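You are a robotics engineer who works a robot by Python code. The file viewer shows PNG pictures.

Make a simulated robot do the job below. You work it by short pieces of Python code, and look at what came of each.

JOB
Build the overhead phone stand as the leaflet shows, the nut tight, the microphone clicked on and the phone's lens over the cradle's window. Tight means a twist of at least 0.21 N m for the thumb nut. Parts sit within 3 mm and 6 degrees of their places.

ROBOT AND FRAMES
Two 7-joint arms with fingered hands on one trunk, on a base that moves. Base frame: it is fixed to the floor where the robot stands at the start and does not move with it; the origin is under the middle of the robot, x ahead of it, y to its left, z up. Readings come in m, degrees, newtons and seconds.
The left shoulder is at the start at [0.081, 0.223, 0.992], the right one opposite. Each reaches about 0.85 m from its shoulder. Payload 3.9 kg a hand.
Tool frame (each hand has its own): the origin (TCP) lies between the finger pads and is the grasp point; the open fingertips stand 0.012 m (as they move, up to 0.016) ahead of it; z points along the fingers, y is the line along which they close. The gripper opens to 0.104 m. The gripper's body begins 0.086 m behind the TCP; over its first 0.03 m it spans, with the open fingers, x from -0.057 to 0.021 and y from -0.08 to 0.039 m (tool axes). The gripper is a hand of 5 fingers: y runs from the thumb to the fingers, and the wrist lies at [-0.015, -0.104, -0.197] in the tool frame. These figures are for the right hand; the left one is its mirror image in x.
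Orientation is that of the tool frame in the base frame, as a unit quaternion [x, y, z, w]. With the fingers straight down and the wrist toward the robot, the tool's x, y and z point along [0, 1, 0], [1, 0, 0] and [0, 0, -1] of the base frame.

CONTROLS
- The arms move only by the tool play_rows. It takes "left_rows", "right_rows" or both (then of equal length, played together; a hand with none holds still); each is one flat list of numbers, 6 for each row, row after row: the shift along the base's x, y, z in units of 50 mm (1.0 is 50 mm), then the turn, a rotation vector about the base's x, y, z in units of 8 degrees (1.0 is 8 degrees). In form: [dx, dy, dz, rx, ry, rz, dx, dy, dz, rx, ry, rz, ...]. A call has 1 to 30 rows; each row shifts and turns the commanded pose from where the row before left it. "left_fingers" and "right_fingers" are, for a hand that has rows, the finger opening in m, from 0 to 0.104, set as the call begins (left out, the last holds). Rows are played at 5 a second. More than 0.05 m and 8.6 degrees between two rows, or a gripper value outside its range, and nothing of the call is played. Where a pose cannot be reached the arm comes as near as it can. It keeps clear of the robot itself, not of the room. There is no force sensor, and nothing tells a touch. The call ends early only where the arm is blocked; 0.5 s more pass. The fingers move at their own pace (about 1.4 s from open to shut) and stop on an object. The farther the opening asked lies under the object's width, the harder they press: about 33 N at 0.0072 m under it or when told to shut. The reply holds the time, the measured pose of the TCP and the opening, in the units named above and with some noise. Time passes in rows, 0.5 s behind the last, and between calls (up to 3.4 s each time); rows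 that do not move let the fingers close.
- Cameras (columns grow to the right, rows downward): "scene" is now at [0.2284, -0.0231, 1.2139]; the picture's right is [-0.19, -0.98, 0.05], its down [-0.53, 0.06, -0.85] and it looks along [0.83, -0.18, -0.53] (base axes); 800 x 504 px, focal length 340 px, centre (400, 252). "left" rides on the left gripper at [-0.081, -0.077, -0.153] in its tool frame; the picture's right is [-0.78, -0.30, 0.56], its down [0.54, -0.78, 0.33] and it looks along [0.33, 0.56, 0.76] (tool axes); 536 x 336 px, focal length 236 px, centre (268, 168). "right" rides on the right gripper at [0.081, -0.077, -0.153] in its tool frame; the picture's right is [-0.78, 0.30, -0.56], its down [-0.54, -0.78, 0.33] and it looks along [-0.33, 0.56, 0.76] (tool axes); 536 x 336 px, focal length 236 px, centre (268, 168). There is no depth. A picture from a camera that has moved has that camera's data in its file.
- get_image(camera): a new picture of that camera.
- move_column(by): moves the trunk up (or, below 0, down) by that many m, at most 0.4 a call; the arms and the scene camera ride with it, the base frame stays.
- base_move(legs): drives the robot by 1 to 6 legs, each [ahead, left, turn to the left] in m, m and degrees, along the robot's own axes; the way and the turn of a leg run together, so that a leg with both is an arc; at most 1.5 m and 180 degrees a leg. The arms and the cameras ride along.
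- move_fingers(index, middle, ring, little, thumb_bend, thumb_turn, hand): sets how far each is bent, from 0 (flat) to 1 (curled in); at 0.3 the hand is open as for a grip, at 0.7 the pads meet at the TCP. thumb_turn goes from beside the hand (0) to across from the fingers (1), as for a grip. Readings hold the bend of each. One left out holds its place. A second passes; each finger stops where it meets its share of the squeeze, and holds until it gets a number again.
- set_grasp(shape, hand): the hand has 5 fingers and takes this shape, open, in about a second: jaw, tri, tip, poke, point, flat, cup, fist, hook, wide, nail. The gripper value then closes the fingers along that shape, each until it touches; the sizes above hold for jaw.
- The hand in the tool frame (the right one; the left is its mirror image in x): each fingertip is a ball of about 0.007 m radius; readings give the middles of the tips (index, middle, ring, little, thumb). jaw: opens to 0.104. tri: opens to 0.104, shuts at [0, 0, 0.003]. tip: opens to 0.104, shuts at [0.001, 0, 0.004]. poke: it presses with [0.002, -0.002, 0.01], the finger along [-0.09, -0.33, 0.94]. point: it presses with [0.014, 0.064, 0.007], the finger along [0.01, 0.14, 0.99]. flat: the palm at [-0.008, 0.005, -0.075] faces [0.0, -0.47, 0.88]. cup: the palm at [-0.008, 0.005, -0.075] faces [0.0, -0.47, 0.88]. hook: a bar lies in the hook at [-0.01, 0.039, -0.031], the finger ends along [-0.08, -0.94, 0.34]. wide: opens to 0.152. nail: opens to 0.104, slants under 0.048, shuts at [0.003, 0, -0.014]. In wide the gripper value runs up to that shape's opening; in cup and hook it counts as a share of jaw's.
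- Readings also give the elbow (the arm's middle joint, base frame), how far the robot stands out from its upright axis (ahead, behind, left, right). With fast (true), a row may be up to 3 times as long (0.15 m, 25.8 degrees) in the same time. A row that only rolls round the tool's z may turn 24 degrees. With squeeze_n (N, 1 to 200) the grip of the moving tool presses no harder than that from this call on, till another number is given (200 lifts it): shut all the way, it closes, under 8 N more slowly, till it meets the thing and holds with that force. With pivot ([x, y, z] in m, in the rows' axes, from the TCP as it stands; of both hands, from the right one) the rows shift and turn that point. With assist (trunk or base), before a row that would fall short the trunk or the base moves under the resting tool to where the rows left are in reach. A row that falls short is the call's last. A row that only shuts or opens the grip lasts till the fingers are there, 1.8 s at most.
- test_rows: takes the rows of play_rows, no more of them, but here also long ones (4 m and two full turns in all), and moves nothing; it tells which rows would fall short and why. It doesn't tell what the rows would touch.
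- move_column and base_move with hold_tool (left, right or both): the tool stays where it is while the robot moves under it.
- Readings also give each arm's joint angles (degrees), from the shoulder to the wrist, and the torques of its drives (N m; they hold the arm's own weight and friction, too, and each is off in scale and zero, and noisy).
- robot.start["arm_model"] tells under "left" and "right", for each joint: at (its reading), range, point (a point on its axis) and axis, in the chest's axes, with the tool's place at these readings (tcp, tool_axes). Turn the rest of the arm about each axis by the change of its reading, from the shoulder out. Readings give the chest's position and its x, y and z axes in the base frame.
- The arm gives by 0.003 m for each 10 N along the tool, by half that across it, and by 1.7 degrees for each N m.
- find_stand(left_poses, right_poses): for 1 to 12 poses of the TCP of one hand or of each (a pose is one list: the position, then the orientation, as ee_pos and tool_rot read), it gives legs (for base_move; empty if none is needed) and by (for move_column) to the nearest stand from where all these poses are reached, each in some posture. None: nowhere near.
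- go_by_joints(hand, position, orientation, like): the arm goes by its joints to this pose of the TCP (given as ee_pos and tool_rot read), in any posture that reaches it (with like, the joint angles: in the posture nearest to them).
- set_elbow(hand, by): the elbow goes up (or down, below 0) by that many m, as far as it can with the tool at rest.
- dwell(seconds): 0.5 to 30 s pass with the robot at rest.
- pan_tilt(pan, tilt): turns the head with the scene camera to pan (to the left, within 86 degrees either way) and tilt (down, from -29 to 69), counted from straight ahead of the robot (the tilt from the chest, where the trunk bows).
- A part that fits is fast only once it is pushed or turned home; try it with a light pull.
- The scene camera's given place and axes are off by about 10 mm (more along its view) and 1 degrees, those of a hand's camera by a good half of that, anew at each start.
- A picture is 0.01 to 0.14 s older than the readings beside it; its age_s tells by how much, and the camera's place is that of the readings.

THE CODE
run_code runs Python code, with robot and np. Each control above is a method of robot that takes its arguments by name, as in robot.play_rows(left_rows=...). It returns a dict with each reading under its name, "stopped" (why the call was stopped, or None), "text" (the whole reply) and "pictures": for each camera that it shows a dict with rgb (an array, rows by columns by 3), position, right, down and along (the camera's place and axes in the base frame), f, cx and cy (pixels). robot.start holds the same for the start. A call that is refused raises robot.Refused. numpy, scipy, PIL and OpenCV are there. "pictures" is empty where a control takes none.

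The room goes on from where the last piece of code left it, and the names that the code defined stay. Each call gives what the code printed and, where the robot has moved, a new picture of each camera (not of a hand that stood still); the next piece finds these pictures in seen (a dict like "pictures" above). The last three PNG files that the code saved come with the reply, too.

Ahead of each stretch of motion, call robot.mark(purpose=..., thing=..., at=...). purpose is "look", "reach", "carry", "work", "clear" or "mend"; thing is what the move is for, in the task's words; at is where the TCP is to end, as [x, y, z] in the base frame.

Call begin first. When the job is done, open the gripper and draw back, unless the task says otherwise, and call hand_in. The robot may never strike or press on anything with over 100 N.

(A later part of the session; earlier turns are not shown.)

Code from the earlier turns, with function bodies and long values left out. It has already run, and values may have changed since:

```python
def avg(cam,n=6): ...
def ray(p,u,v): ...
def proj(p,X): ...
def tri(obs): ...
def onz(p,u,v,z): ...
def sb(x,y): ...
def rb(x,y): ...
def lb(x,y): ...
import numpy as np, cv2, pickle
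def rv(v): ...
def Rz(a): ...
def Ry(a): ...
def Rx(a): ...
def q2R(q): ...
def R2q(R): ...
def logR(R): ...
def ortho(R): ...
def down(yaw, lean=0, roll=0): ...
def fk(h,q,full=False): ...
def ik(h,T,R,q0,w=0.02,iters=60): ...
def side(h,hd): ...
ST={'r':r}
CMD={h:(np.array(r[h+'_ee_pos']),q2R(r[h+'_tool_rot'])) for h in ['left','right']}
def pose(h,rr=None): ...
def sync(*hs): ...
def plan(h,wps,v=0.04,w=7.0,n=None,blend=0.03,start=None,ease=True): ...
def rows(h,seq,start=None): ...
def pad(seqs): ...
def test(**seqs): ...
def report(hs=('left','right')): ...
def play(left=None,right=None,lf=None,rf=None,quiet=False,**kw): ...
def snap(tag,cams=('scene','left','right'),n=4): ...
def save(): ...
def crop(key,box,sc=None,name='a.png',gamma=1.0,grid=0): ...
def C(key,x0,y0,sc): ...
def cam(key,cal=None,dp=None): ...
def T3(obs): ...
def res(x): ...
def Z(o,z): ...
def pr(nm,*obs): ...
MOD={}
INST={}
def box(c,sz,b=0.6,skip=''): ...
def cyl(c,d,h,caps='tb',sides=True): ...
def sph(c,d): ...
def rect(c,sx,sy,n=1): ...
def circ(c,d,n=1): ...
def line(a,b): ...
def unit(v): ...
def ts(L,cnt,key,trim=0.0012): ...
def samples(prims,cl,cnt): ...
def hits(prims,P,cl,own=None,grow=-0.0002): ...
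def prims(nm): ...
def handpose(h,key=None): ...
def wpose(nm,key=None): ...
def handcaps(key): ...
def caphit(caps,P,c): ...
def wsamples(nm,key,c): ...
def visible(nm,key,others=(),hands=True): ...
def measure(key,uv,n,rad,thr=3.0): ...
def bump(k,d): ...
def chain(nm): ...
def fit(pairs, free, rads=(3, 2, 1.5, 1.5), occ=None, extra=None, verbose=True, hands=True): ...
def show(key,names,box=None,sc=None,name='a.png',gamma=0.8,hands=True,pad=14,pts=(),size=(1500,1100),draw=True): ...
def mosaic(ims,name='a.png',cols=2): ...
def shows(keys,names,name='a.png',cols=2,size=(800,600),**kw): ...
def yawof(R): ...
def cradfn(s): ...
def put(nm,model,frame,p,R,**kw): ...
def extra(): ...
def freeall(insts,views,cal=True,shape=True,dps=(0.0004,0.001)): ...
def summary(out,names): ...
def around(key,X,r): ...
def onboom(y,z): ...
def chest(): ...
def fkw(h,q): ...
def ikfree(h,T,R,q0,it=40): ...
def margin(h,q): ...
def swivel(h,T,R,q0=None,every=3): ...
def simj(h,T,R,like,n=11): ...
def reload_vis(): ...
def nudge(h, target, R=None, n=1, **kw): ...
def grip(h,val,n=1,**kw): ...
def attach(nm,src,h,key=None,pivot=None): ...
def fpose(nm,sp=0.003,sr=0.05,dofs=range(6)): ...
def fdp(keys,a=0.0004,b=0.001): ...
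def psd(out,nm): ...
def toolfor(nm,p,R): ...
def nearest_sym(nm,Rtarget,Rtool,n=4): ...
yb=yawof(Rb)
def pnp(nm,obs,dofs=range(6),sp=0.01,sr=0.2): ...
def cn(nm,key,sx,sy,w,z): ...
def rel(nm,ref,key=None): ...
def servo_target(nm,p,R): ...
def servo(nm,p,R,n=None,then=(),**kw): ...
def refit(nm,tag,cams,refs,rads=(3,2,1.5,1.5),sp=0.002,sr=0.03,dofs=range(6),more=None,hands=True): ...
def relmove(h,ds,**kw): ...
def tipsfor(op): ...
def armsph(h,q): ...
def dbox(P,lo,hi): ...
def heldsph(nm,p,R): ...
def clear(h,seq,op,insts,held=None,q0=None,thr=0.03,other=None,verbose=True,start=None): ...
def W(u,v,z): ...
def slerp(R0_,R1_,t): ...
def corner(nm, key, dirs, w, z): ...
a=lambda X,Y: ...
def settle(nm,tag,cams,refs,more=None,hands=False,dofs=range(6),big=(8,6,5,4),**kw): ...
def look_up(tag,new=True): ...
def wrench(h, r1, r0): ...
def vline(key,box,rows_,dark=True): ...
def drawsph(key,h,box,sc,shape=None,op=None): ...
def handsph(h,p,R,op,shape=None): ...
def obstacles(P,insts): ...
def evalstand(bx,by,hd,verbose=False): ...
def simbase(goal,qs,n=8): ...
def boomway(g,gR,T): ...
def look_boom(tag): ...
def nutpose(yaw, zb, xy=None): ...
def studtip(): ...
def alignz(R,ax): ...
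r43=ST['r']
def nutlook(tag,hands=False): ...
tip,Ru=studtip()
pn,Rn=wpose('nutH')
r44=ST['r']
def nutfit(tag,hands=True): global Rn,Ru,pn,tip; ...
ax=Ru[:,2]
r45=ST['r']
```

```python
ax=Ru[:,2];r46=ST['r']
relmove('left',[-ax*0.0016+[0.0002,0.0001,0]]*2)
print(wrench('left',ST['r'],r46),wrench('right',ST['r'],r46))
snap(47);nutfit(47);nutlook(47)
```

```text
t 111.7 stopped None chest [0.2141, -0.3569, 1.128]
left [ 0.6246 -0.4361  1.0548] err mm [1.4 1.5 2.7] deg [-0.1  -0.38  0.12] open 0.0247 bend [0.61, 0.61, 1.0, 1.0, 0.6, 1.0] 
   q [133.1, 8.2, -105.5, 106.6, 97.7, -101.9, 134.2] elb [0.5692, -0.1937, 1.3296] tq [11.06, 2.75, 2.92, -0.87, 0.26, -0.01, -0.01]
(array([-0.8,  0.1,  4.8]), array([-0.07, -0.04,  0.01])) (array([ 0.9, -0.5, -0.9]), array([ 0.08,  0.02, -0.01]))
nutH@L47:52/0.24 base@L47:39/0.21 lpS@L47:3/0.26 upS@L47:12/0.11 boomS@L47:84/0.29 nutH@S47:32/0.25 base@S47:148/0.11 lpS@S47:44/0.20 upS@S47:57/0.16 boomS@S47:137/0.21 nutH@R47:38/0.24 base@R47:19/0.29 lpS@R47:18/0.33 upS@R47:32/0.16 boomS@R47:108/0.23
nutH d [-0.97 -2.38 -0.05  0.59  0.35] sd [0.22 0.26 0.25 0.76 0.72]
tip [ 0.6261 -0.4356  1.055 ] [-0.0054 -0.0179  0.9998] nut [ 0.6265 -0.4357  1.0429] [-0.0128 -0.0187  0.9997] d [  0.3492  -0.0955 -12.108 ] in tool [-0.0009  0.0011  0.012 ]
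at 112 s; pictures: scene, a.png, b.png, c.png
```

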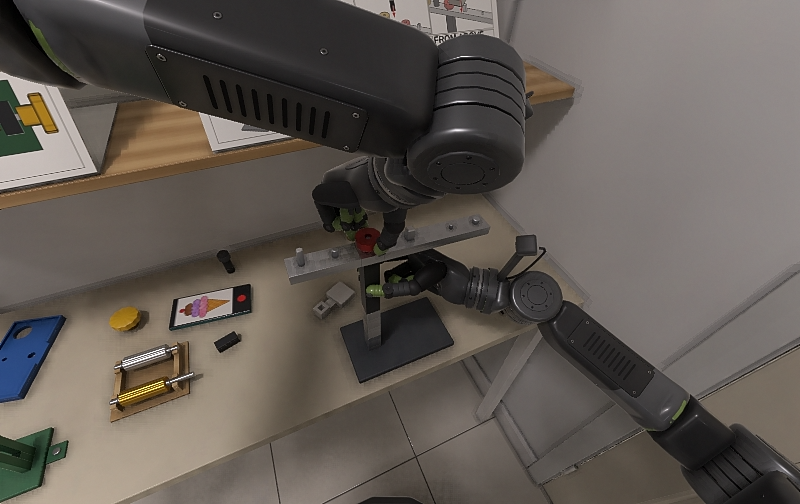

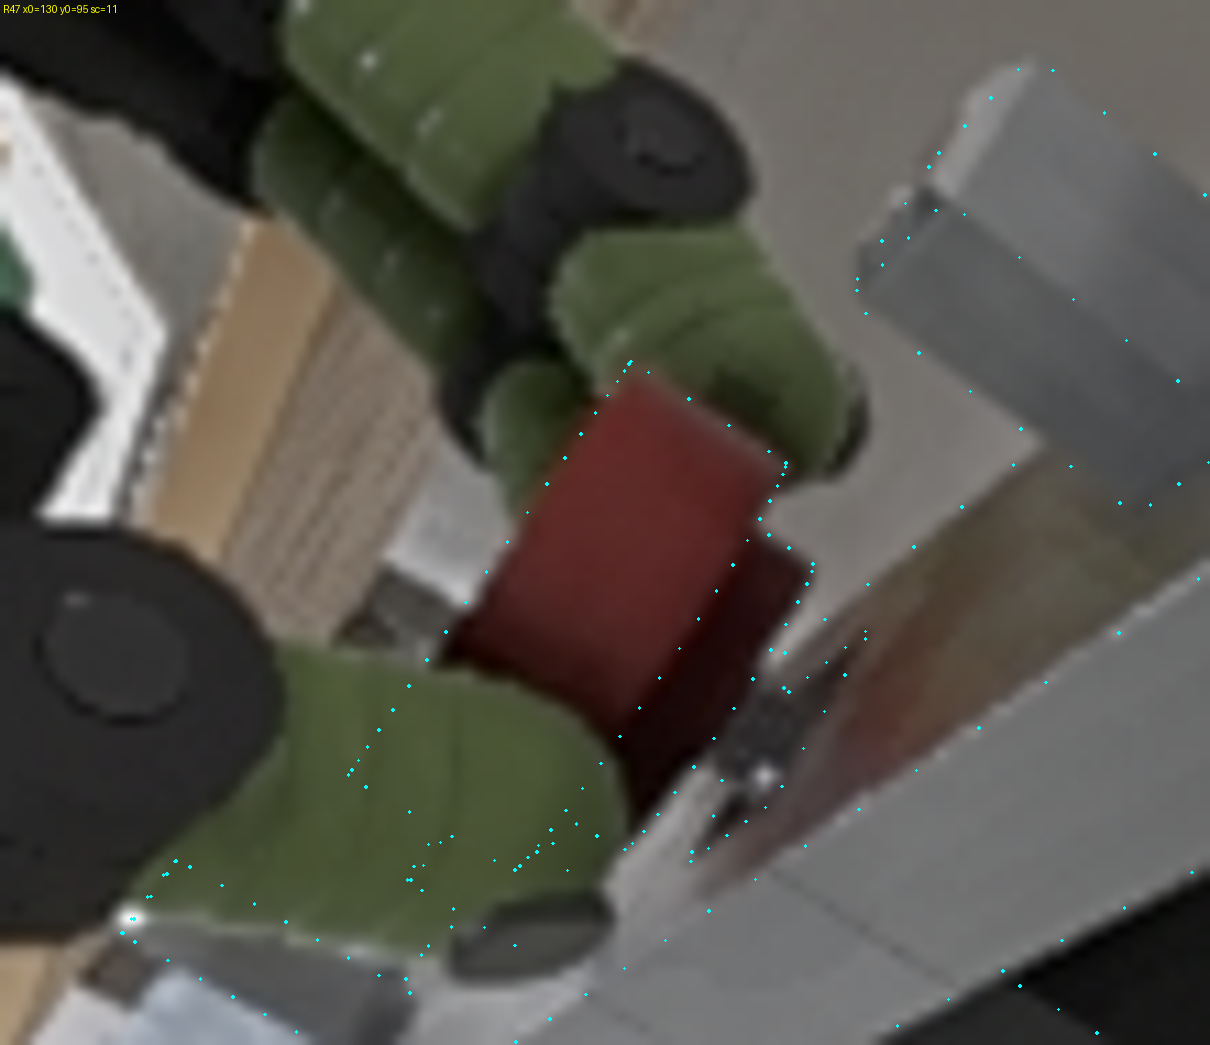

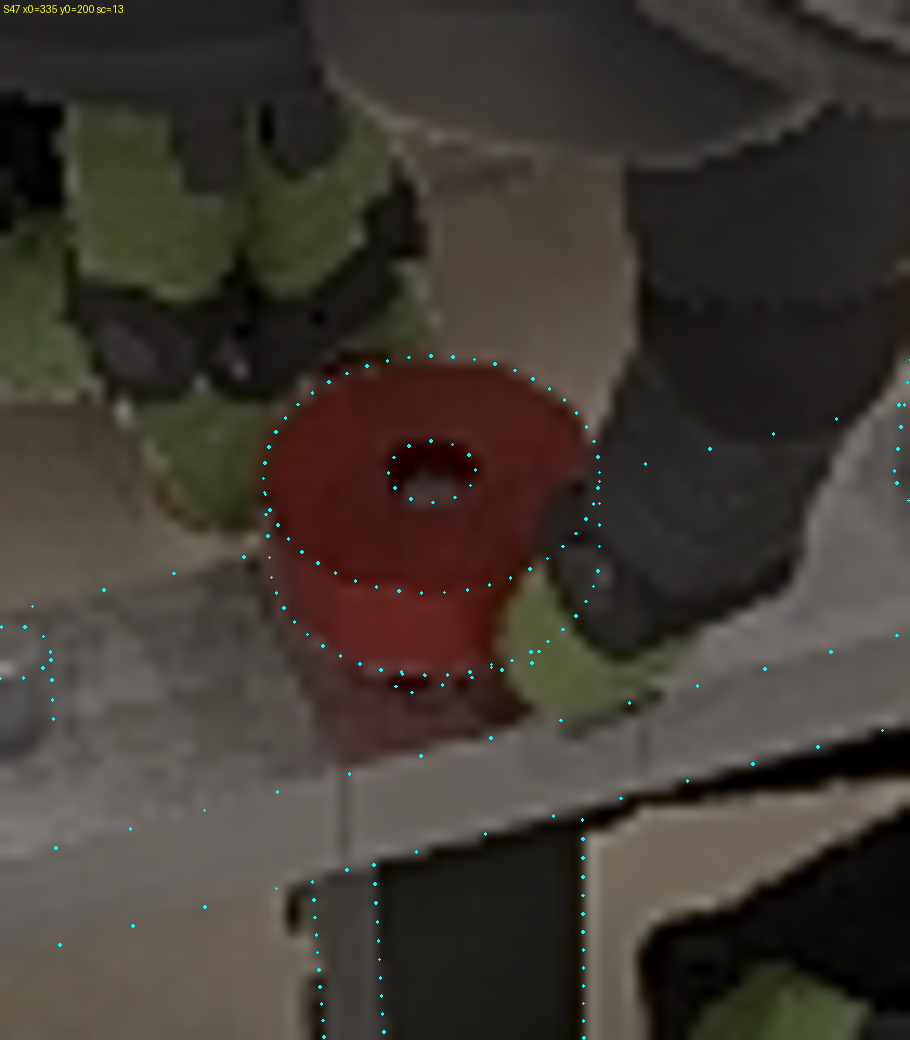

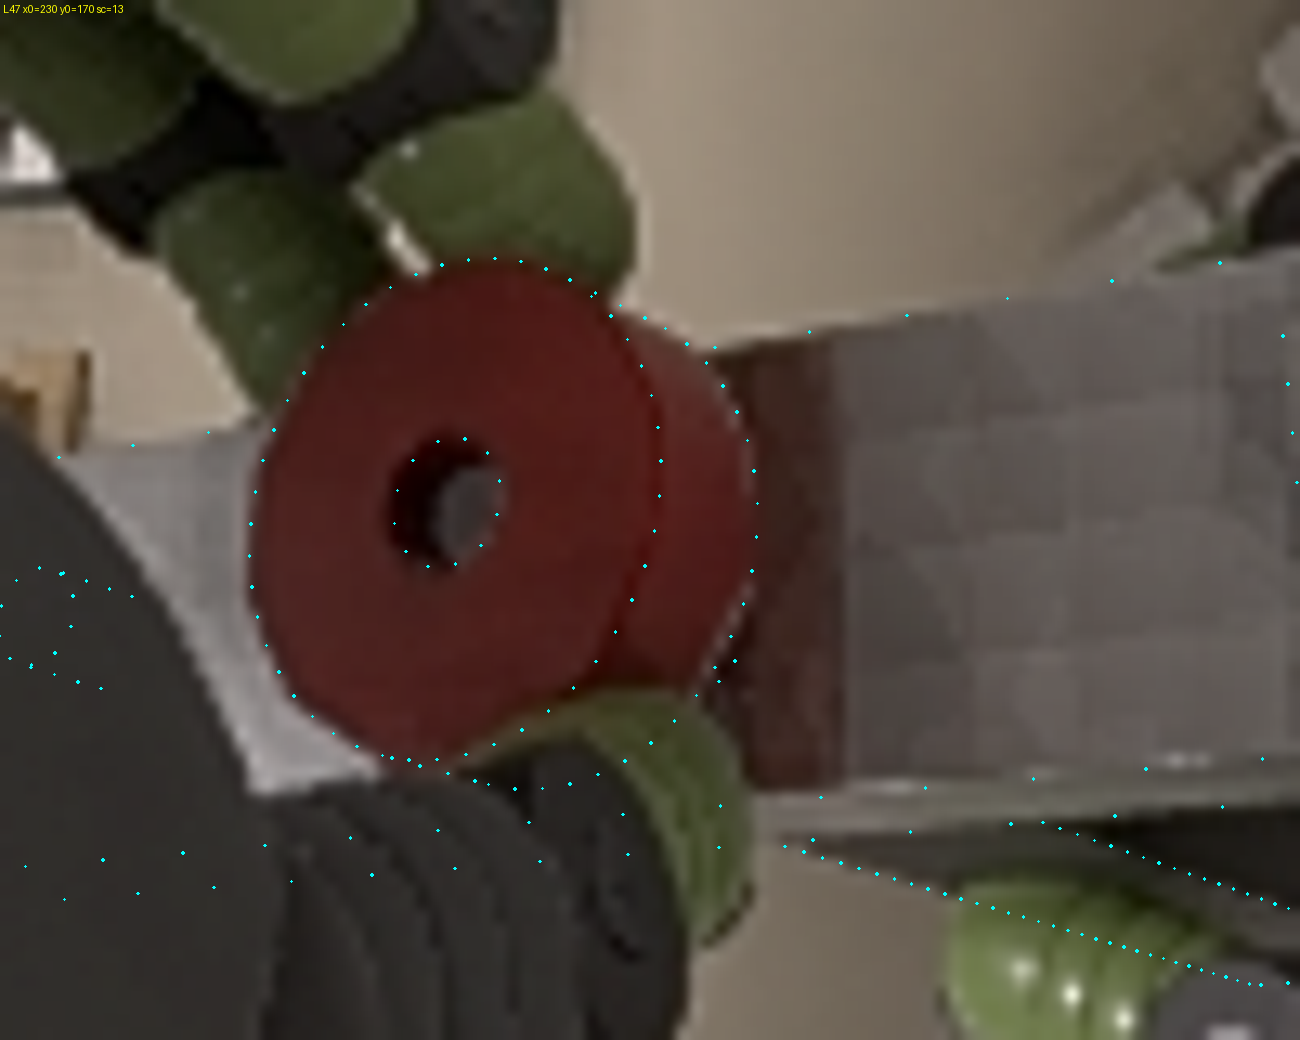

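```python
def stroke(start,c,ax,ang,dz=0,w=8.0,ease=True):
    p,R=start;L=abs(ang)/w;n=int(np.ceil(L+(1.0 if ease else 0)));wt=np.ones(n)
    if ease and n>=3:wt[0]=0.55;wt[-1]=0.45
    t=np.cumsum(wt)/wt.sum()
    return [(c+rv(ax*np.radians(ang*x))@(p-c)+ax*dz*x,rv(ax*np.radians(ang*x))@R) for x in t]
pc,Rc=CMD['left'];cT=np.array([-0.0003,0.0022,0.012]);c=pc+Rc@cT;print(c,pn,yawof(Rc) if 0 else '')
ax=unit(np.array([-0.003,-0.018,1.]))
for ang in [-160,-175,-190]:
    seq=stroke(CMD['left'],c,ax,ang,-0.0005)
    clear('left',seq,0.024,['base','lpS','upS','boomS']);test(left=seq)
```

```text
[ 0.6257 -0.4362  1.0403] [ 0.6265 -0.4357  1.0429] 
left 21 rows; joint margin (np.float64(15.0), np.int64(6), 0) end q [104.  32. -82.  92. 129. -78. -52.] elb [ 0.63 -0.08  1.18] 
   {'boomS/ttip': '-1@15', 'boomS/tip': '2@0', 'upS/tip': '7@0', 'upS/ttip': '7@19', 'boomS/fing': '13@11', 'upS/fing': '21@0', 'boomS/thumb': '28@14'}
21 rows: every row is in reach
left fingertips at the last pose, as now bent (base frame): [[0.609, -0.444, 1.049], [0.621, -0.455, 1.05], [0.651, -0.445, 1.117], [0.661, -0.452, 1.122], [0.64, -0.42, 1.05]]
left 23 rows; joint margin (np.float64(15.0), np.int64(6), 0) end q [103.  27. -81.  85. 132. -89. -66.] elb [ 0.63 -0.11  1.17] 
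   {'boomS/ttip': '-1@15', 'boomS/tip': '2@0', 'upS/tip': '7@0', 'upS/ttip': '7@19', 'boomS/fing': '13@11', 'upS/fing': '21@0', 'boomS/thumb': '28@14'}
23 rows: every row is in reach
left fingertips at the last pose, as now bent (base frame): [[0.608, -0.439, 1.049], [0.616, -0.453, 1.05], [0.648, -0.451, 1.117], [0.656, -0.461, 1.122], [0.643, -0.424, 1.05]]
left 25 rows; joint margin (np.float64(15.0), np.int64(6), 0) end q [102.  21. -80.  78. 134. -99. -78.] elb [ 0.64 -0.14  1.17] 
   {'boomS/ttip': '-1@15', 'boomS/tip': '2@0', 'upS/tip': '7@0', 'upS/ttip': '7@19', 'boomS/fing': '13@11', 'upS/fing': '21@0', 'leaf/wrist': '27@24', 'boomS/thumb': '28@14'}
25 rows: every row is in reach
left fingertips at the last pose, as now bent (base frame): [[0.607, -0.434, 1.049], [0.612, -0.45, 1.05], [0.643, -0.457, 1.117], [0.649, -0.468, 1.122], [0.646, -0.429, 1.049]]
at 112 s; pictures: scene
```

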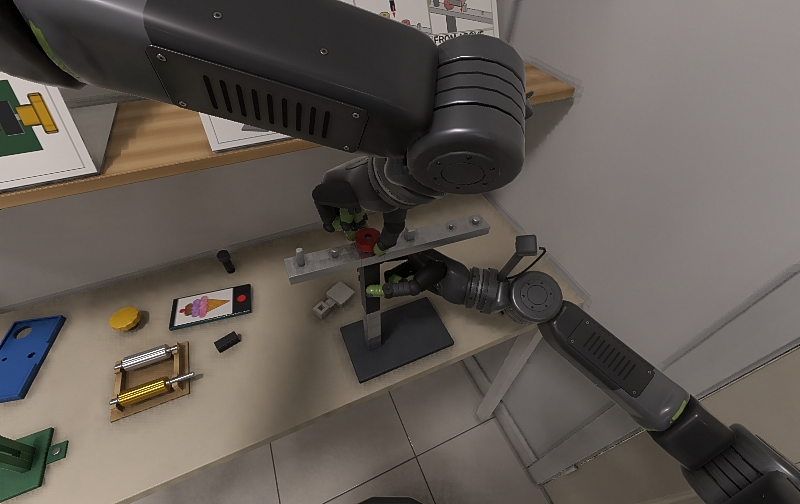

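```python
seq=stroke(CMD['left'],c,ax,-180,-0.0003,w=8.3)
robot.mark(purpose='work',thing='thumb nut',at=[float(x) for x in seq[-1][0]])
r47=ST['r'];play(left=seq)
print(wrench('right',ST['r'],r47));report(['right'])
snap(48);nutfit(48);nutlook(48)
```

```text
t 116.9 stopped None chest [0.214, -0.3562, 1.1309]
left [ 0.627  -0.4349  1.0546] err mm [-1.   0.3  2.7] deg [-0.18  0.36  0.11] open 0.0251 bend [0.61, 0.61, 1.0, 1.0, 0.6, 1.0] 
   q [101.7, 25.4, -78.9, 83.5, 132.6, -92.4, -69.1] elb [0.6346, -0.1147, 1.1705] tq [15.23, 0.73, 3.8, 0.49, -0.07, 0.24, -0.01]
(array([ 3.7,  2.7, -0.4]), array([-0.11,  0.02, -0.11]))
t 116.9 stopped None chest [0.214, -0.3562, 1.1309]
right [ 0.6262 -0.4347  0.9728] err mm [-0.4  0.4 -2.3] deg [ 0.03 -0.34  0.11] open 0.0174 bend [0.63, 0.64, 1.0, 1.0, 0.63, 1.0] 
   q [36.0, 35.2, -45.2, 108.1, 114.4, -31.5, 26.4] elb [0.2926, -0.7954, 0.9002] tq [10.92, 3.3, 5.43, 5.77, 0.69, 0.11, -0.17]
nutH@L48:51/0.19 base@L48:64/0.26 lpS@L48:35/0.08 upS@L48:24/0.37 boomS@L48:81/0.30 nutH@S48:31/0.27 base@S48:148/0.09 lpS@S48:42/0.26 upS@S48:58/0.19 boomS@S48:150/0.19 nutH@R48:30/0.17 base@R48:19/0.22 lpS@R48:28/0.27 upS@R48:34/0.16 boomS@R48:95/0.25
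nutH d [ 2.32 -1.27 -0.09  0.24  0.53] sd [0.23 0.24 0.24 0.84 0.78]
tip [ 0.6275 -0.4356  1.0553] [ 0.0037 -0.0164  0.9999] nut [ 0.6275 -0.4363  1.0427] [-0.0018 -0.0063  1.    ] d [  0.0457  -0.7429 -12.5741] in tool [ 0.0015 -0.0002  0.0119]
at 117 s; pictures: scene, left, a.png, b.png, c.png
```

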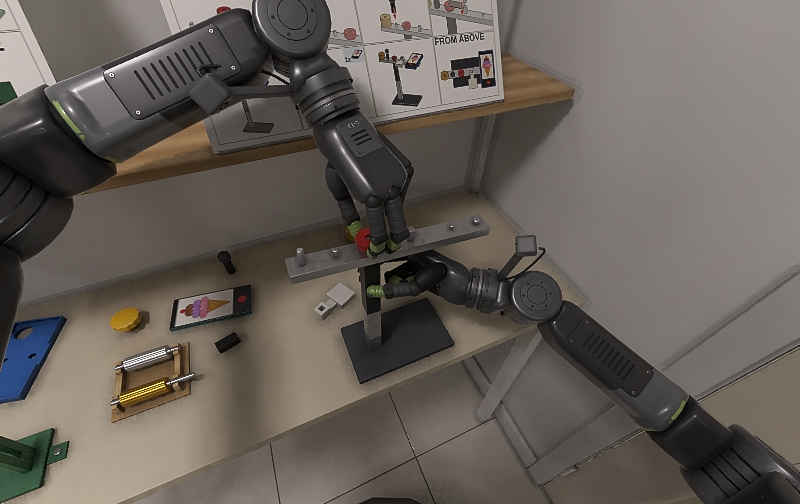

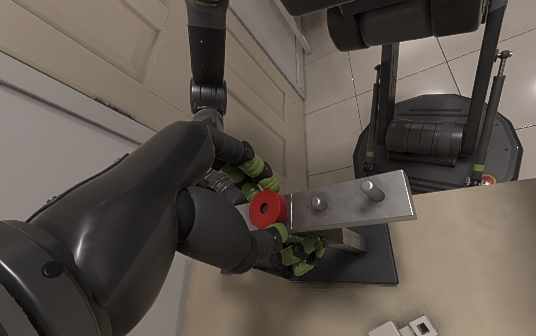

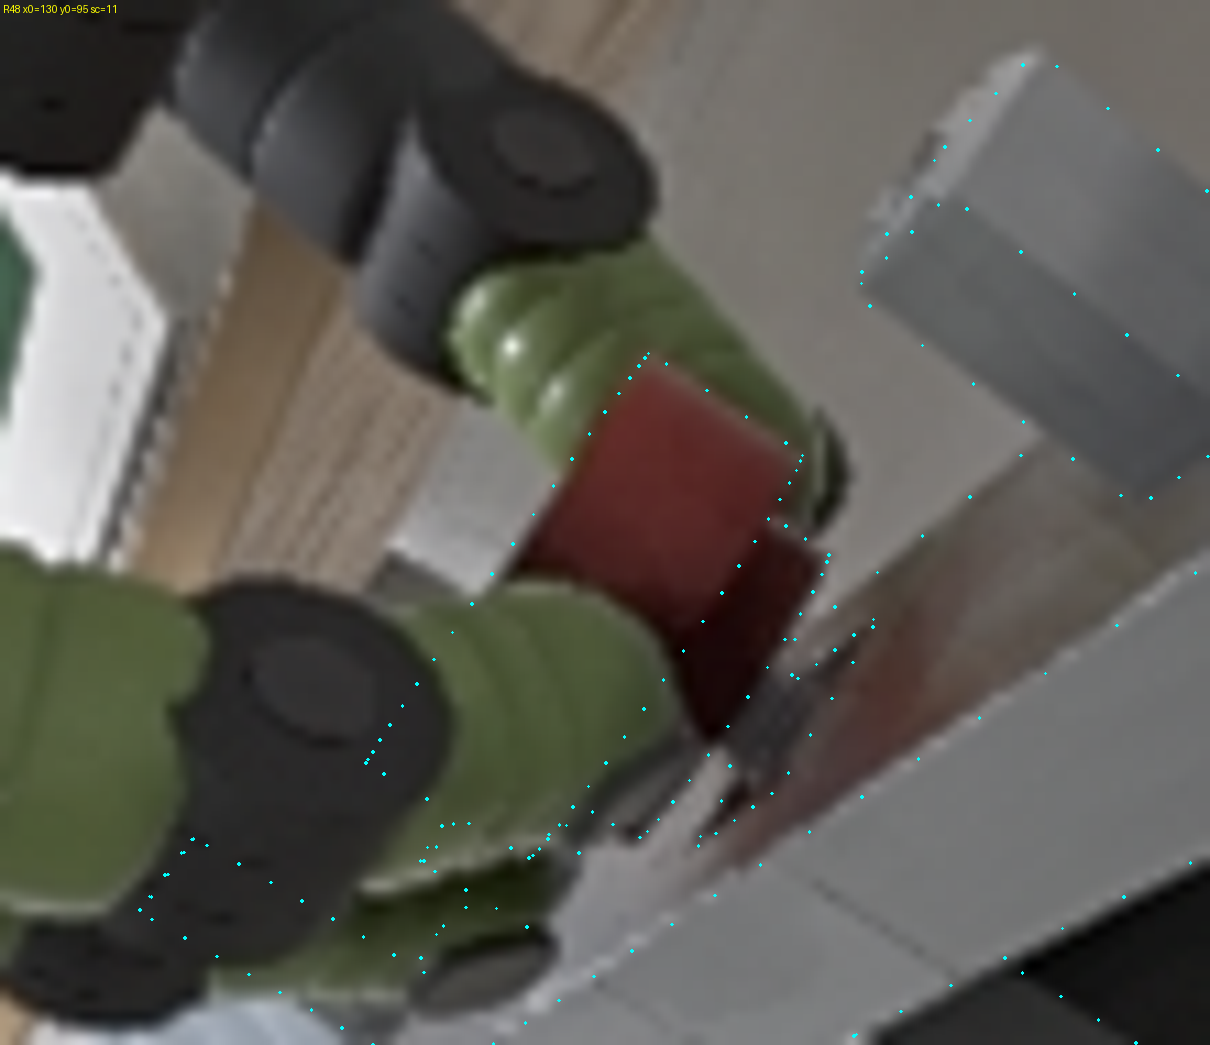

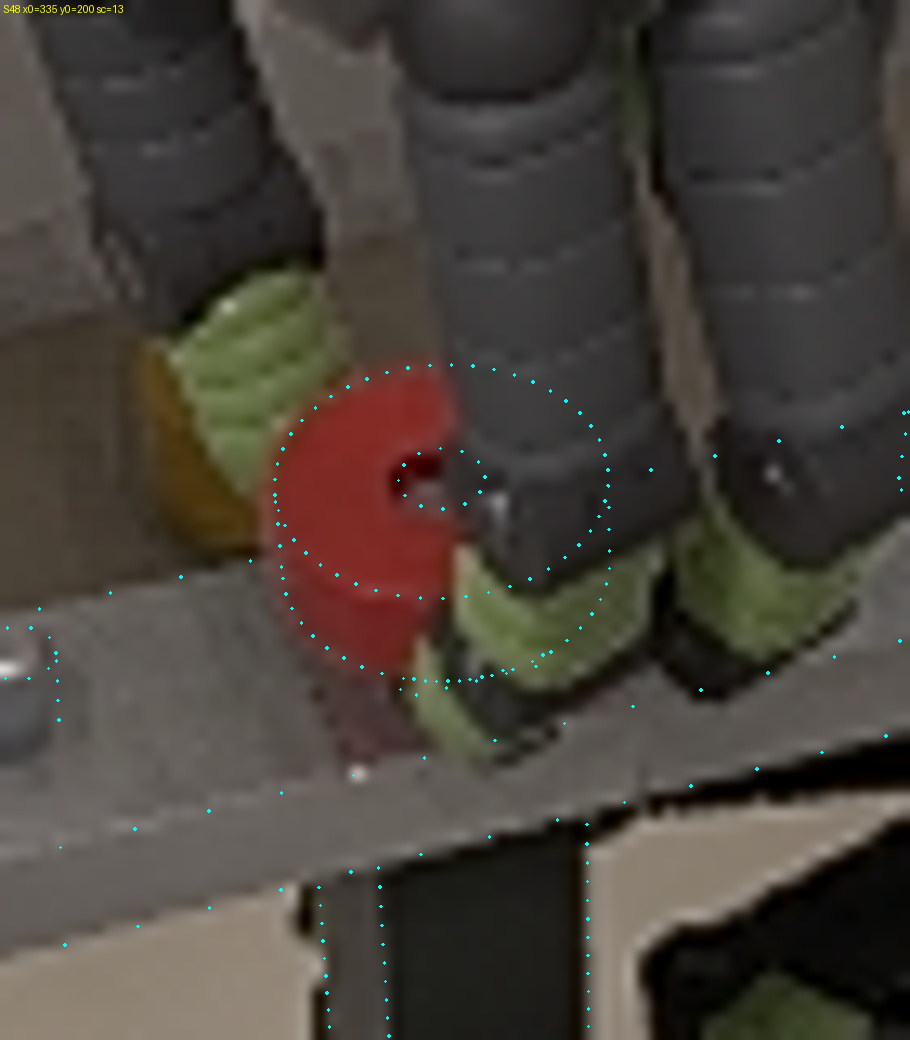

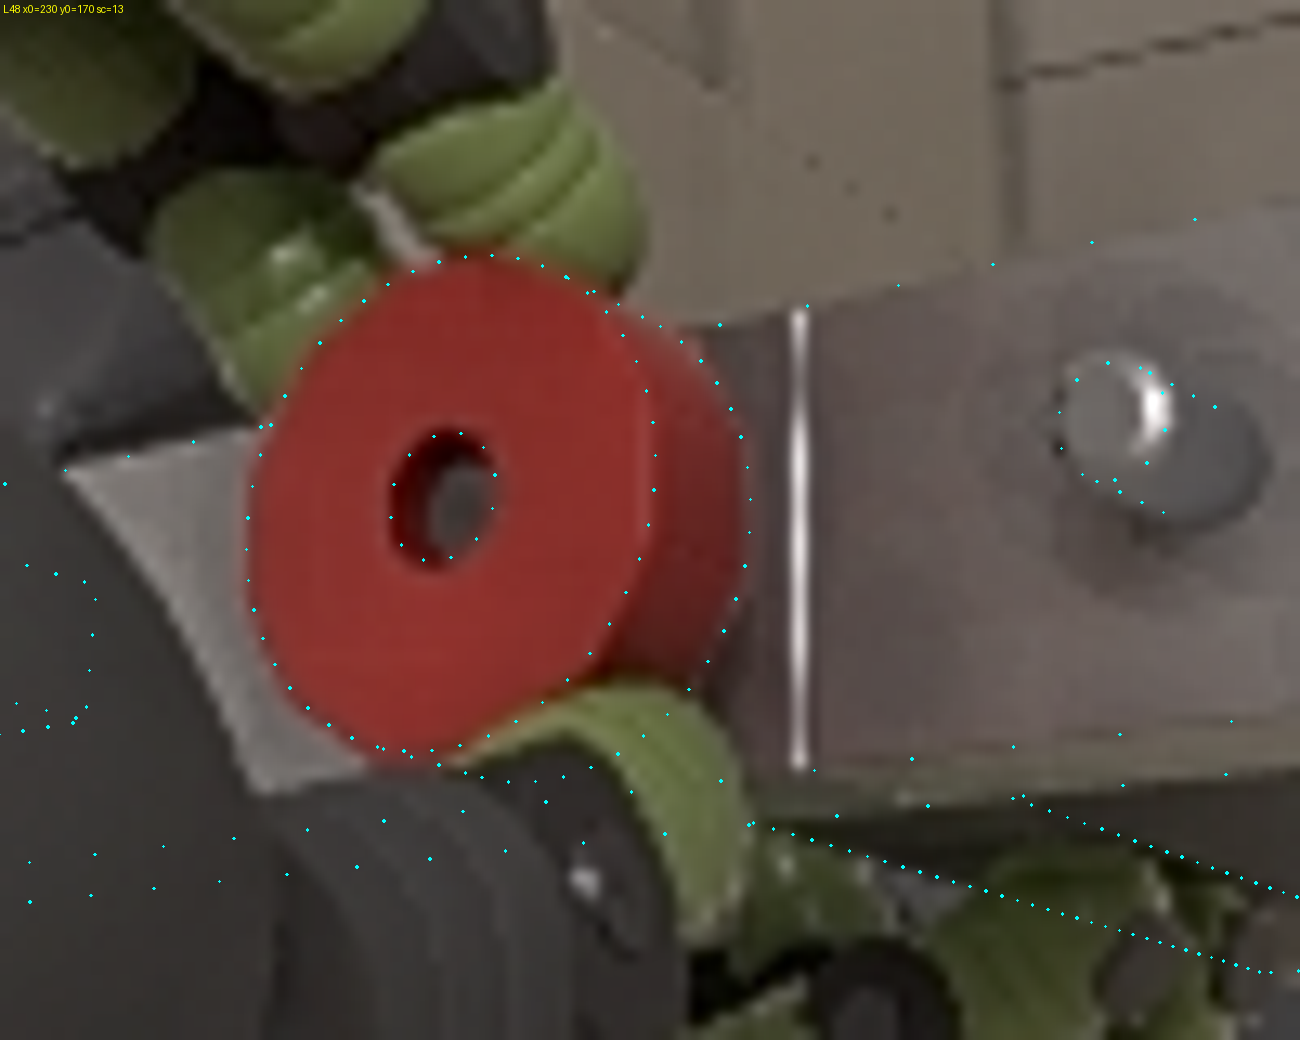

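```python
ax=unit(np.array([0.001,-0.0172,1.]))
foot=np.array([0.6268,-0.4355,1.0427])   # nut foot on the stud axis
cT=np.array([0.0,0.0020,0.0133])
def toolat(yaw,foot):
    R=down(yaw);R=rv(np.cross([0,0,1.],ax))@R;return foot-R@cT,R
Ya,Yb=30,-150
def rollseq(y0,y1,f0,f1,w):
    n=int(np.ceil(abs(y1-y0)/w+1));wt=np.ones(n);wt[0]=0.55;wt[-1]=0.45;t=np.cumsum(wt)/wt.sum()
    return [toolat(y0+(y1-y0)*x,f0+(f1-f0)*x) for x in t]
back=[slerp(CMD['left'],toolat(Yb,foot),0.5) if 0 else (0.5*(CMD['left'][0]+toolat(Yb,foot)[0]),CMD['left'][1]),toolat(Yb,foot)]+rollseq(Yb,Ya,foot,foot,18)
print(np.round(np.array(rows('left',back)).reshape(-1,6),3))
clear('left',back,0.038,['base','lpS','upS','boomS']);t=test(left=back)
assert 'every row is in reach' in t['text']
robot.mark(purpose='work',thing='thumb nut',at=[float(x) for x in back[-1][0]])
try:
    play(left=back,lf=0.038)
    snap(49)
    show('R49',['upS','boomS','nutH'],box=(130,95,240,190),name='a.png',hands=False)
except robot.Refused as e:print('refused',e)
```

```text
[[ 0.005  0.005  0.041  0.     0.     0.   ]
 [ 0.005  0.005  0.041  0.202 -0.172 -0.   ]
 [-0.004  0.006  0.     0.001 -0.021  1.237]
 [-0.009  0.008  0.     0.002 -0.039  2.25 ]
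 [-0.012  0.005  0.     0.002 -0.039  2.25 ]
 [-0.012  0.001  0.     0.002 -0.039  2.25 ]
 [-0.012 -0.003 -0.     0.002 -0.039  2.25 ]
 [-0.011 -0.006 -0.     0.002 -0.039  2.25 ]
 [-0.008 -0.009 -0.     0.002 -0.039  2.25 ]
 [-0.005 -0.012 -0.     0.002 -0.039  2.25 ]
 [-0.001 -0.012 -0.     0.002 -0.039  2.25 ]
 [ 0.003 -0.012 -0.     0.002 -0.039  2.25 ]
 [ 0.002 -0.005 -0.     0.001 -0.017  1.012]]
left 13 rows; joint margin (np.float64(18.0), np.int64(6), 12) end q [ 136.    8. -109.  106.  101.  -97.  132.] elb [ 0.56 -0.19  1.34] 
   {'boomS/ttip': '-0@5', 'boomS/tip': '5@12', 'boomS/fing': '12@6', 'upS/tip': '14@12', 'upS/ttip': '14@0', 'upS/fing': '27@11'}
13 rows: every row is in reach
left fingertips at the last pose, as now bent (base frame): [[0.646, -0.434, 1.052], [0.638, -0.418, 1.054], [0.608, -0.418, 1.122], [0.601, -0.409, 1.127], [0.609, -0.446, 1.054]]
t 119.8 stopped None chest [0.2153, -0.3568, 1.1288]
left [ 0.6267 -0.4357  1.0562] err mm [1.6 1.  0.2] deg [-0.1   0.09  0.26] open 0.0369 bend [0.55, 0.56, 0.95, 0.96, 0.57, 1.0] 
   q [136.2, 8.9, -108.7, 106.4, 101.0, -96.9, 132.6] elb [0.5592, -0.1881, 1.3407] tq [12.9, 2.97, 3.69, -2.3, -0.43, -0.47, 0.12]
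at 120 s; pictures: scene, left, a.png
```

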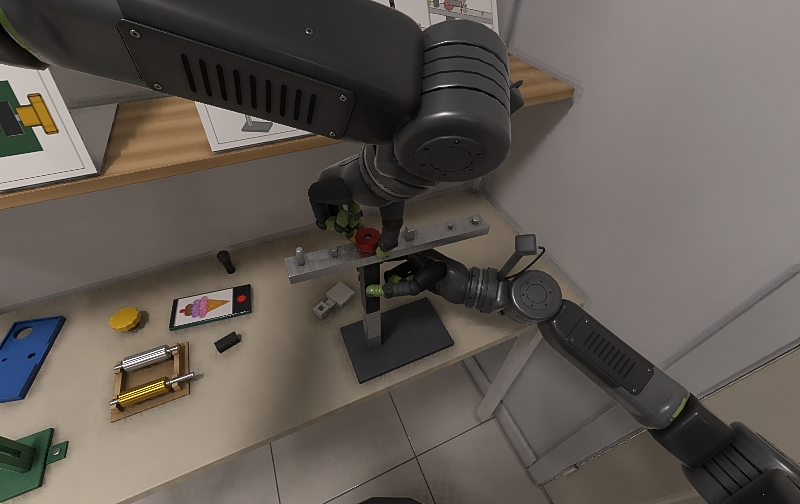

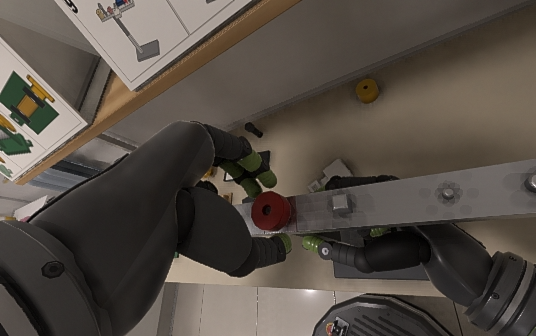

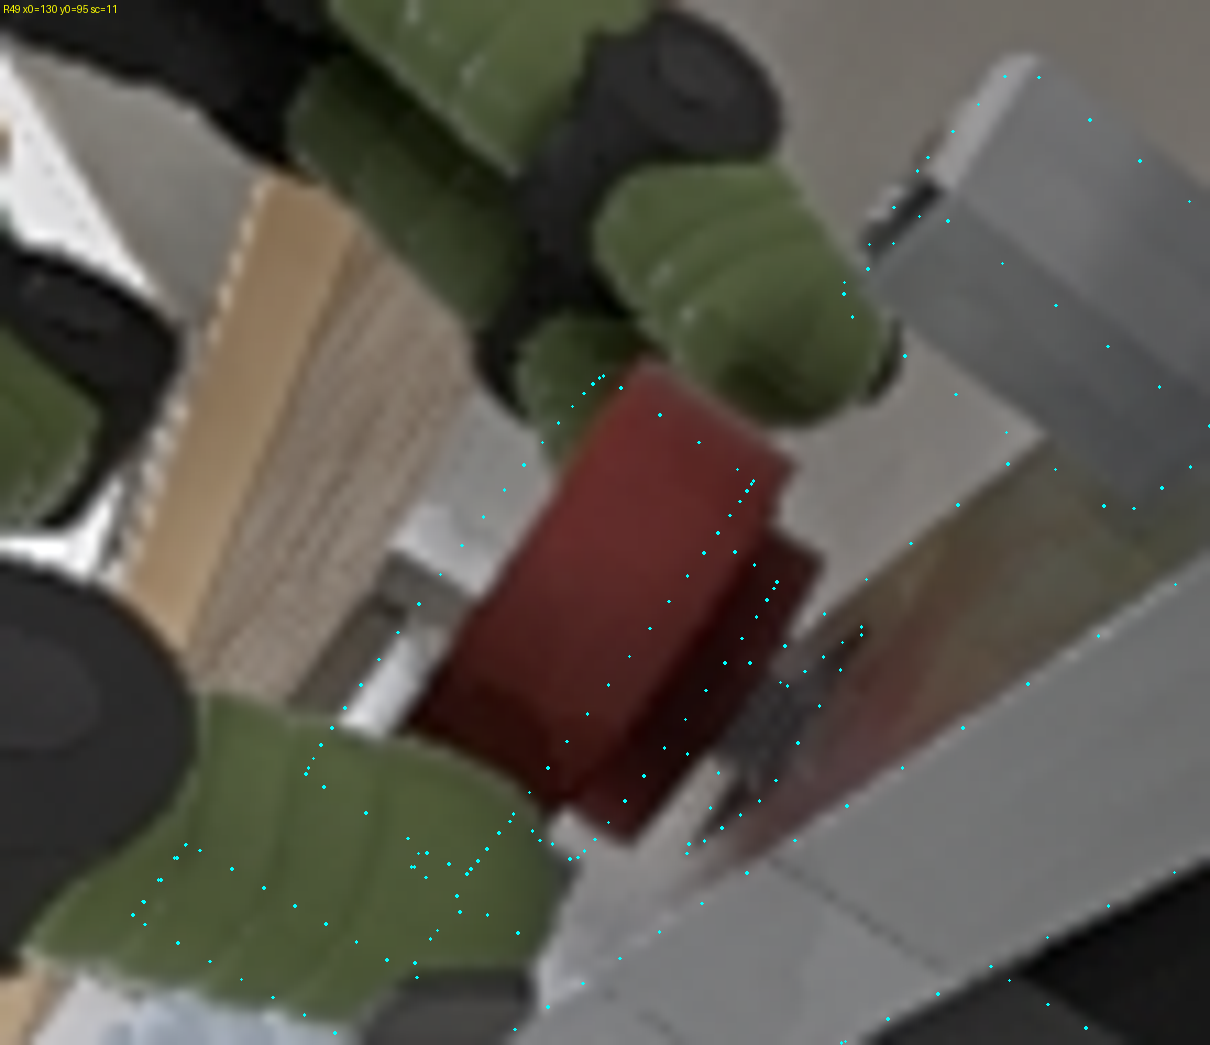

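```python
sp=MOD['up']['sp'];Ltip=(sp['L']+sp['sh']+sp['dh'])*1e-3
put('nutS','nut2','upS',np.array([0,0,Ltip-0.0125]),np.eye(3));INST['nutS']['pivot']=np.array([0,0,0.008])
def standfit(tag,cams='LSR',extra=(),verbose=False):
    global tip,Ru
    keys=[c+str(tag) for c in cams]
    f=fpose('upS',0.0007,0.006);f.update(fpose('boomS',0.0007,0.02));f.update(fdp(keys));f.update(fpose('nutS',0.0003,0.01,dofs=[0,1,3,4]));f[('pose','nutS',2)]=0.002
    for it in range(2):out=fit([(n,k) for k in keys for n in ['base','lpS','upS','boomS','nutS']+list(extra)],f,rads=(3,2,1.5,1.5) if it==0 else (1.5,1.5),verbose=verbose and it==1)
    tip,Ru=studtip();pn,Rn=wpose('nutS');pb,Rb=wpose('boomS');pl,Rl=wpose('base')
    print('tip',tip,Ru[:,2].round(4),'nut depth %.2f'%((Ltip-INST['nutS']['p'][2])*1e3),'foot',pn,'gap to boom %.2f'%((Rb.T@(pn-pb))[2]*1e3-13.7),'boom tilt',np.degrees(logR(Rb@Rz(yb).T)).round(2),'boom z %.4f'%pb[2])
    return pn
f49=standfit(49,verbose=True)
show('R49',['upS','boomS','nutS'],box=(130,95,240,190),name='a.png',hands=False)
```

```text
base@L49:32/0.38 lpS@L49:3/0.21 upS@L49:16/0.17 boomS@L49:85/0.29 nutS@L49:63/0.25 base@S49:149/0.12 lpS@S49:42/0.22 upS@S49:57/0.19 boomS@S49:143/0.21 nutS@S49:39/0.27 base@R49:19/0.23 lpS@R49:19/0.29 upS@R49:33/0.09 boomS@R49:97/0.31 nutS@R49:47/0.23
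tip [ 0.6272 -0.4359  1.0555] [ 0.0021 -0.0194  0.9998] nut depth 12.71 foot [ 0.6273 -0.4356  1.0428] gap to boom 4.07 boom tilt [4.73 0.53 0.12] boom z 1.0250
at 120 s; pictures: a.png
```

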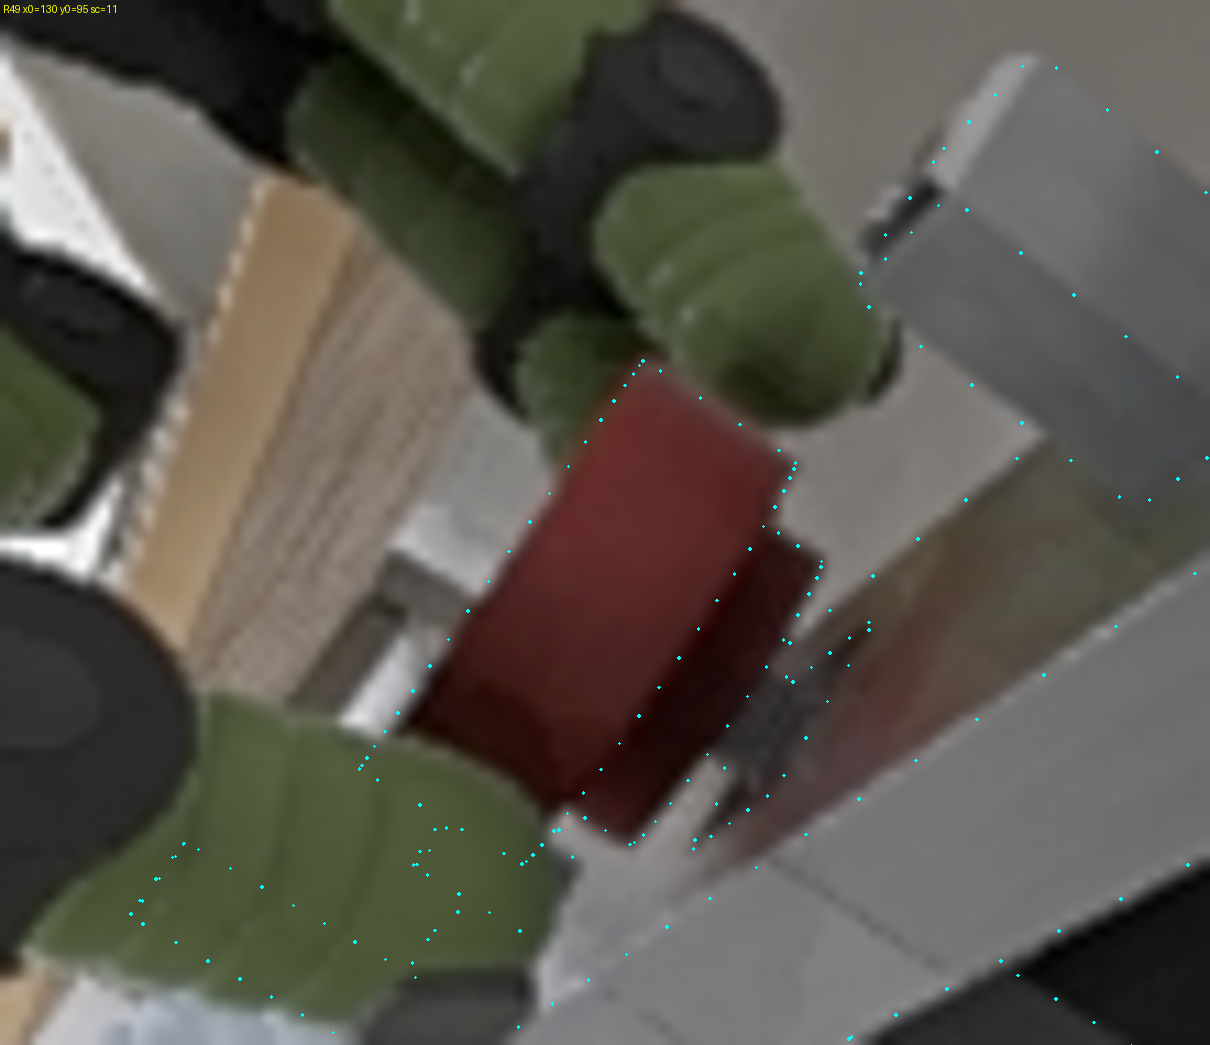

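```python
foot=np.array([0.6268,-0.4356,1.0428])
for y in [45,60,75]:
    s=rollseq(30,y,foot,foot,15);q=clear('left',s,0.038,['base','lpS','upS','boomS']);test(left=s)
    swivel('left',*toolat(y,foot),every=5)
for y in [-160,-170,-180]:
    s=rollseq(30,y,foot,foot,15);q=clear('left',s,0.038,['base','lpS','upS','boomS']);test(left=s)
```

```text
left 2 rows; joint margin (np.float64(13.0), np.int64(6), 1) end q [ 136.    4. -110.   99.  108. -102.  142.] elb [ 0.56 -0.21  1.34] 
   {'boomS/tip': '4@1', 'boomS/ttip': '9@1', 'upS/tip': '14@0', 'upS/ttip': '16@1', 'boomS/fing': '20@1', 'upS/fing': '27@0'}
2 rows: every row is in reach
left fingertips at the last pose, as now bent (base frame): [[0.65, -0.425, 1.053], [0.638, -0.413, 1.053], [0.603, -0.425, 1.113], [0.594, -0.418, 1.119], [0.607, -0.456, 1.053]]
left 3 rows; joint margin (np.float64(9.0), np.int64(6), 2) end q [ 135.    1. -112.   92.  115. -106.  152.] elb [ 0.56 -0.23  1.33] 
   {'boomS/tip': '4@2', 'boomS/ttip': '7@2', 'boomS/fing': '13@2', 'upS/tip': '14@0', 'upS/ttip': '16@1', 'upS/fing': '27@0'}
3 rows: every row is in reach
left fingertips at the last pose, as now bent (base frame): [[0.647, -0.419, 1.053], [0.632, -0.41, 1.053], [0.601, -0.432, 1.112], [0.591, -0.427, 1.119], [0.613, -0.46, 1.053]]
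left 4 rows; joint margin (np.float64(5.0), np.int64(6), 3) end q [ 133.   -1. -115.   86.  122. -110.  162.] elb [ 0.56 -0.25  1.33] 
   {'boomS/tip': '3@3', 'boomS/ttip': '7@2', 'boomS/fing': '8@3', 'upS/tip': '14@3', 'upS/ttip': '16@1', 'upS/fing': '27@0'}
4 rows: every row is in reach
left fingertips at the last pose, as now bent (base frame): [[0.642, -0.414, 1.053], [0.625, -0.41, 1.053], [0.601, -0.439, 1.112], [0.59, -0.437, 1.118], [0.62, -0.463, 1.053]]
left 14 rows; joint margin (np.float64(16.0), np.int64(6), 13) end q [104.  21. -82.  79. 134. -99. -77.] elb [ 0.64 -0.14  1.18] 
   {'boomS/ttip': '-1@7', 'boomS/tip': '6@0', 'boomS/fing': '12@8', 'upS/tip': '14@5', 'upS/ttip': '16@10', 'upS/fing': '27@2'}
14 rows: every row is in reach
left fingertips at the last pose, as now bent (base frame): [[0.601, -0.435, 1.052], [0.607, -0.451, 1.052], [0.644, -0.457, 1.112], [0.649, -0.467, 1.118], [0.654, -0.425, 1.053]]
left 15 rows; joint margin (np.float64(10.0), np.int64(6), 14) end q [ 104.   18.  -81.   75.  134. -105.  -86.] elb [ 0.64 -0.16  1.18] 
   {'boomS/ttip': '-1@7', 'boomS/tip': '6@0', 'boomS/fing': '12@8', 'upS/tip': '14@3', 'upS/ttip': '16@11', 'upS/fing': '27@2'}
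15 rows: every row is in reach
left fingertips at the last pose, as now bent (base frame): [[0.602, -0.431, 1.052], [0.605, -0.447, 1.052], [0.64, -0.459, 1.112], [0.643, -0.47, 1.118], [0.656, -0.43, 1.053]]
left 15 rows; joint margin (np.float64(4.0), np.int64(6), 14) end q [ 104.   14.  -81.   72.  133. -111.  -94.] elb [ 0.64 -0.18  1.18] 
   {'boomS/ttip': '-1@7', 'boomS/tip': '6@0', 'boomS/fing': '12@6', 'upS/tip': '14@5', 'upS/ttip': '16@10', 'upS/fing': '27@3'}
15 rows: every row is in reach
left fingertips at the last pose, as now bent (base frame): [[0.603, -0.426, 1.053], [0.603, -0.443, 1.052], [0.636, -0.461, 1.112], [0.637, -0.472, 1.118], [0.656, -0.435, 1.053]]
at 120 s; pictures: scene
```

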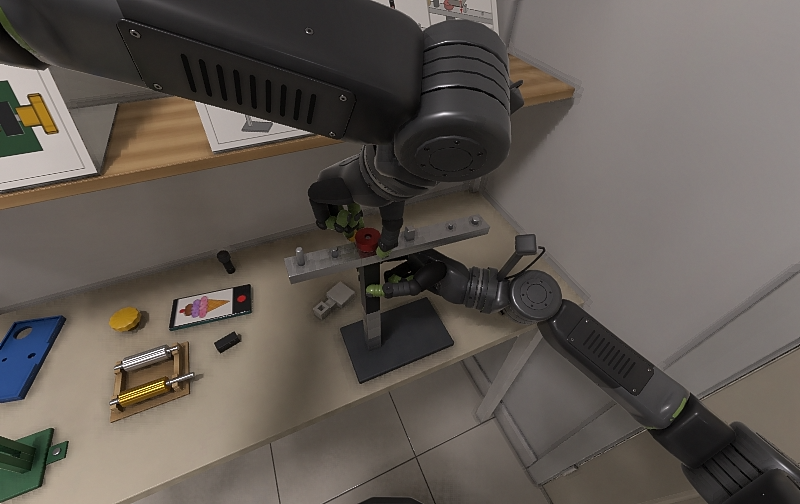

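```python
cT=np.array([0.0,0.0015,0.0133])
LOG=[]
def turn(y0,y1,foot,w=15,push=0.0008,lf=0.0205):
    d=abs(y1-y0)/360*0.00125
    f0=foot-ax*push;f1=f0-ax*d
    seq=[toolat(y0,foot)]*2+rollseq(y0,y1,f0,f1,w)
    robot.mark(purpose='work',thing='thumb nut',at=[float(x) for x in seq[-1][0]])
    r=play(left=seq,lf=lf);LOG.append(r);return foot-ax*d
def goback(y0,y1,foot,op=0.036):
    seq=[toolat(y0,foot)]*2+rollseq(y0,y1,foot,foot,20)
    robot.mark(purpose='work',thing='thumb nut',at=[float(x) for x in seq[-1][0]])
    return play(left=seq,lf=op)
foot=turn(30,-165,foot)
snap(50);INST['nutS']['p'][2]-=0.0006;standfit(50)
goback(-165,55,foot)
snap(51);standfit(51)
show('R51',['upS','boomS','nutS'],box=(130,95,240,190),name='a.png',hands=False)
```

```text
t 124.1 stopped None chest [0.2165, -0.3579, 1.1278]
left [ 0.6287 -0.4353  1.0552] err mm [0.4 0.1 0.6] deg [0.05 0.16 0.12] open 0.0248 bend [0.61, 0.61, 1.0, 1.0, 0.6, 1.0] 
   q [104.1, 19.8, -81.2, 77.6, 134.2, -101.6, -81.1] elb [0.6393, -0.1468, 1.179] tq [17.43, 0.9, 5.53, 0.58, 0.55, 0.05, 0.14]
tip [ 0.628  -0.4349  1.0554] [ 0.0067 -0.0124  0.9999] nut depth 13.48 foot [ 0.6281 -0.4347  1.0419] gap to boom 3.37 boom tilt [ 4.27  0.83 -0.54] boom z 1.0249
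t 128.2 stopped None chest [0.2152, -0.3568, 1.1297]
left [ 0.6258 -0.4377  1.0557] err mm [-0.2 -0.7  0.3] deg [0.14 0.07 0.45] open 0.0367 bend [0.57, 0.57, 0.95, 0.96, 0.56, 1.0] 
   q [136.7, 1.8, -113.5, 95.1, 113.8, -103.1, 148.4] elb [0.5503, -0.2259, 1.3378] tq [13.25, 3.99, 3.26, -2.52, -0.34, -0.56, 0.04]
tip [ 0.6269 -0.4361  1.0556] [ 0.001  -0.02    0.9998] nut depth 13.13 foot [ 0.627  -0.4356  1.0425] gap to boom 3.60 boom tilt [ 4.67  0.65 -0.08] boom z 1.0252
at 128 s; pictures: scene, left, a.png
```

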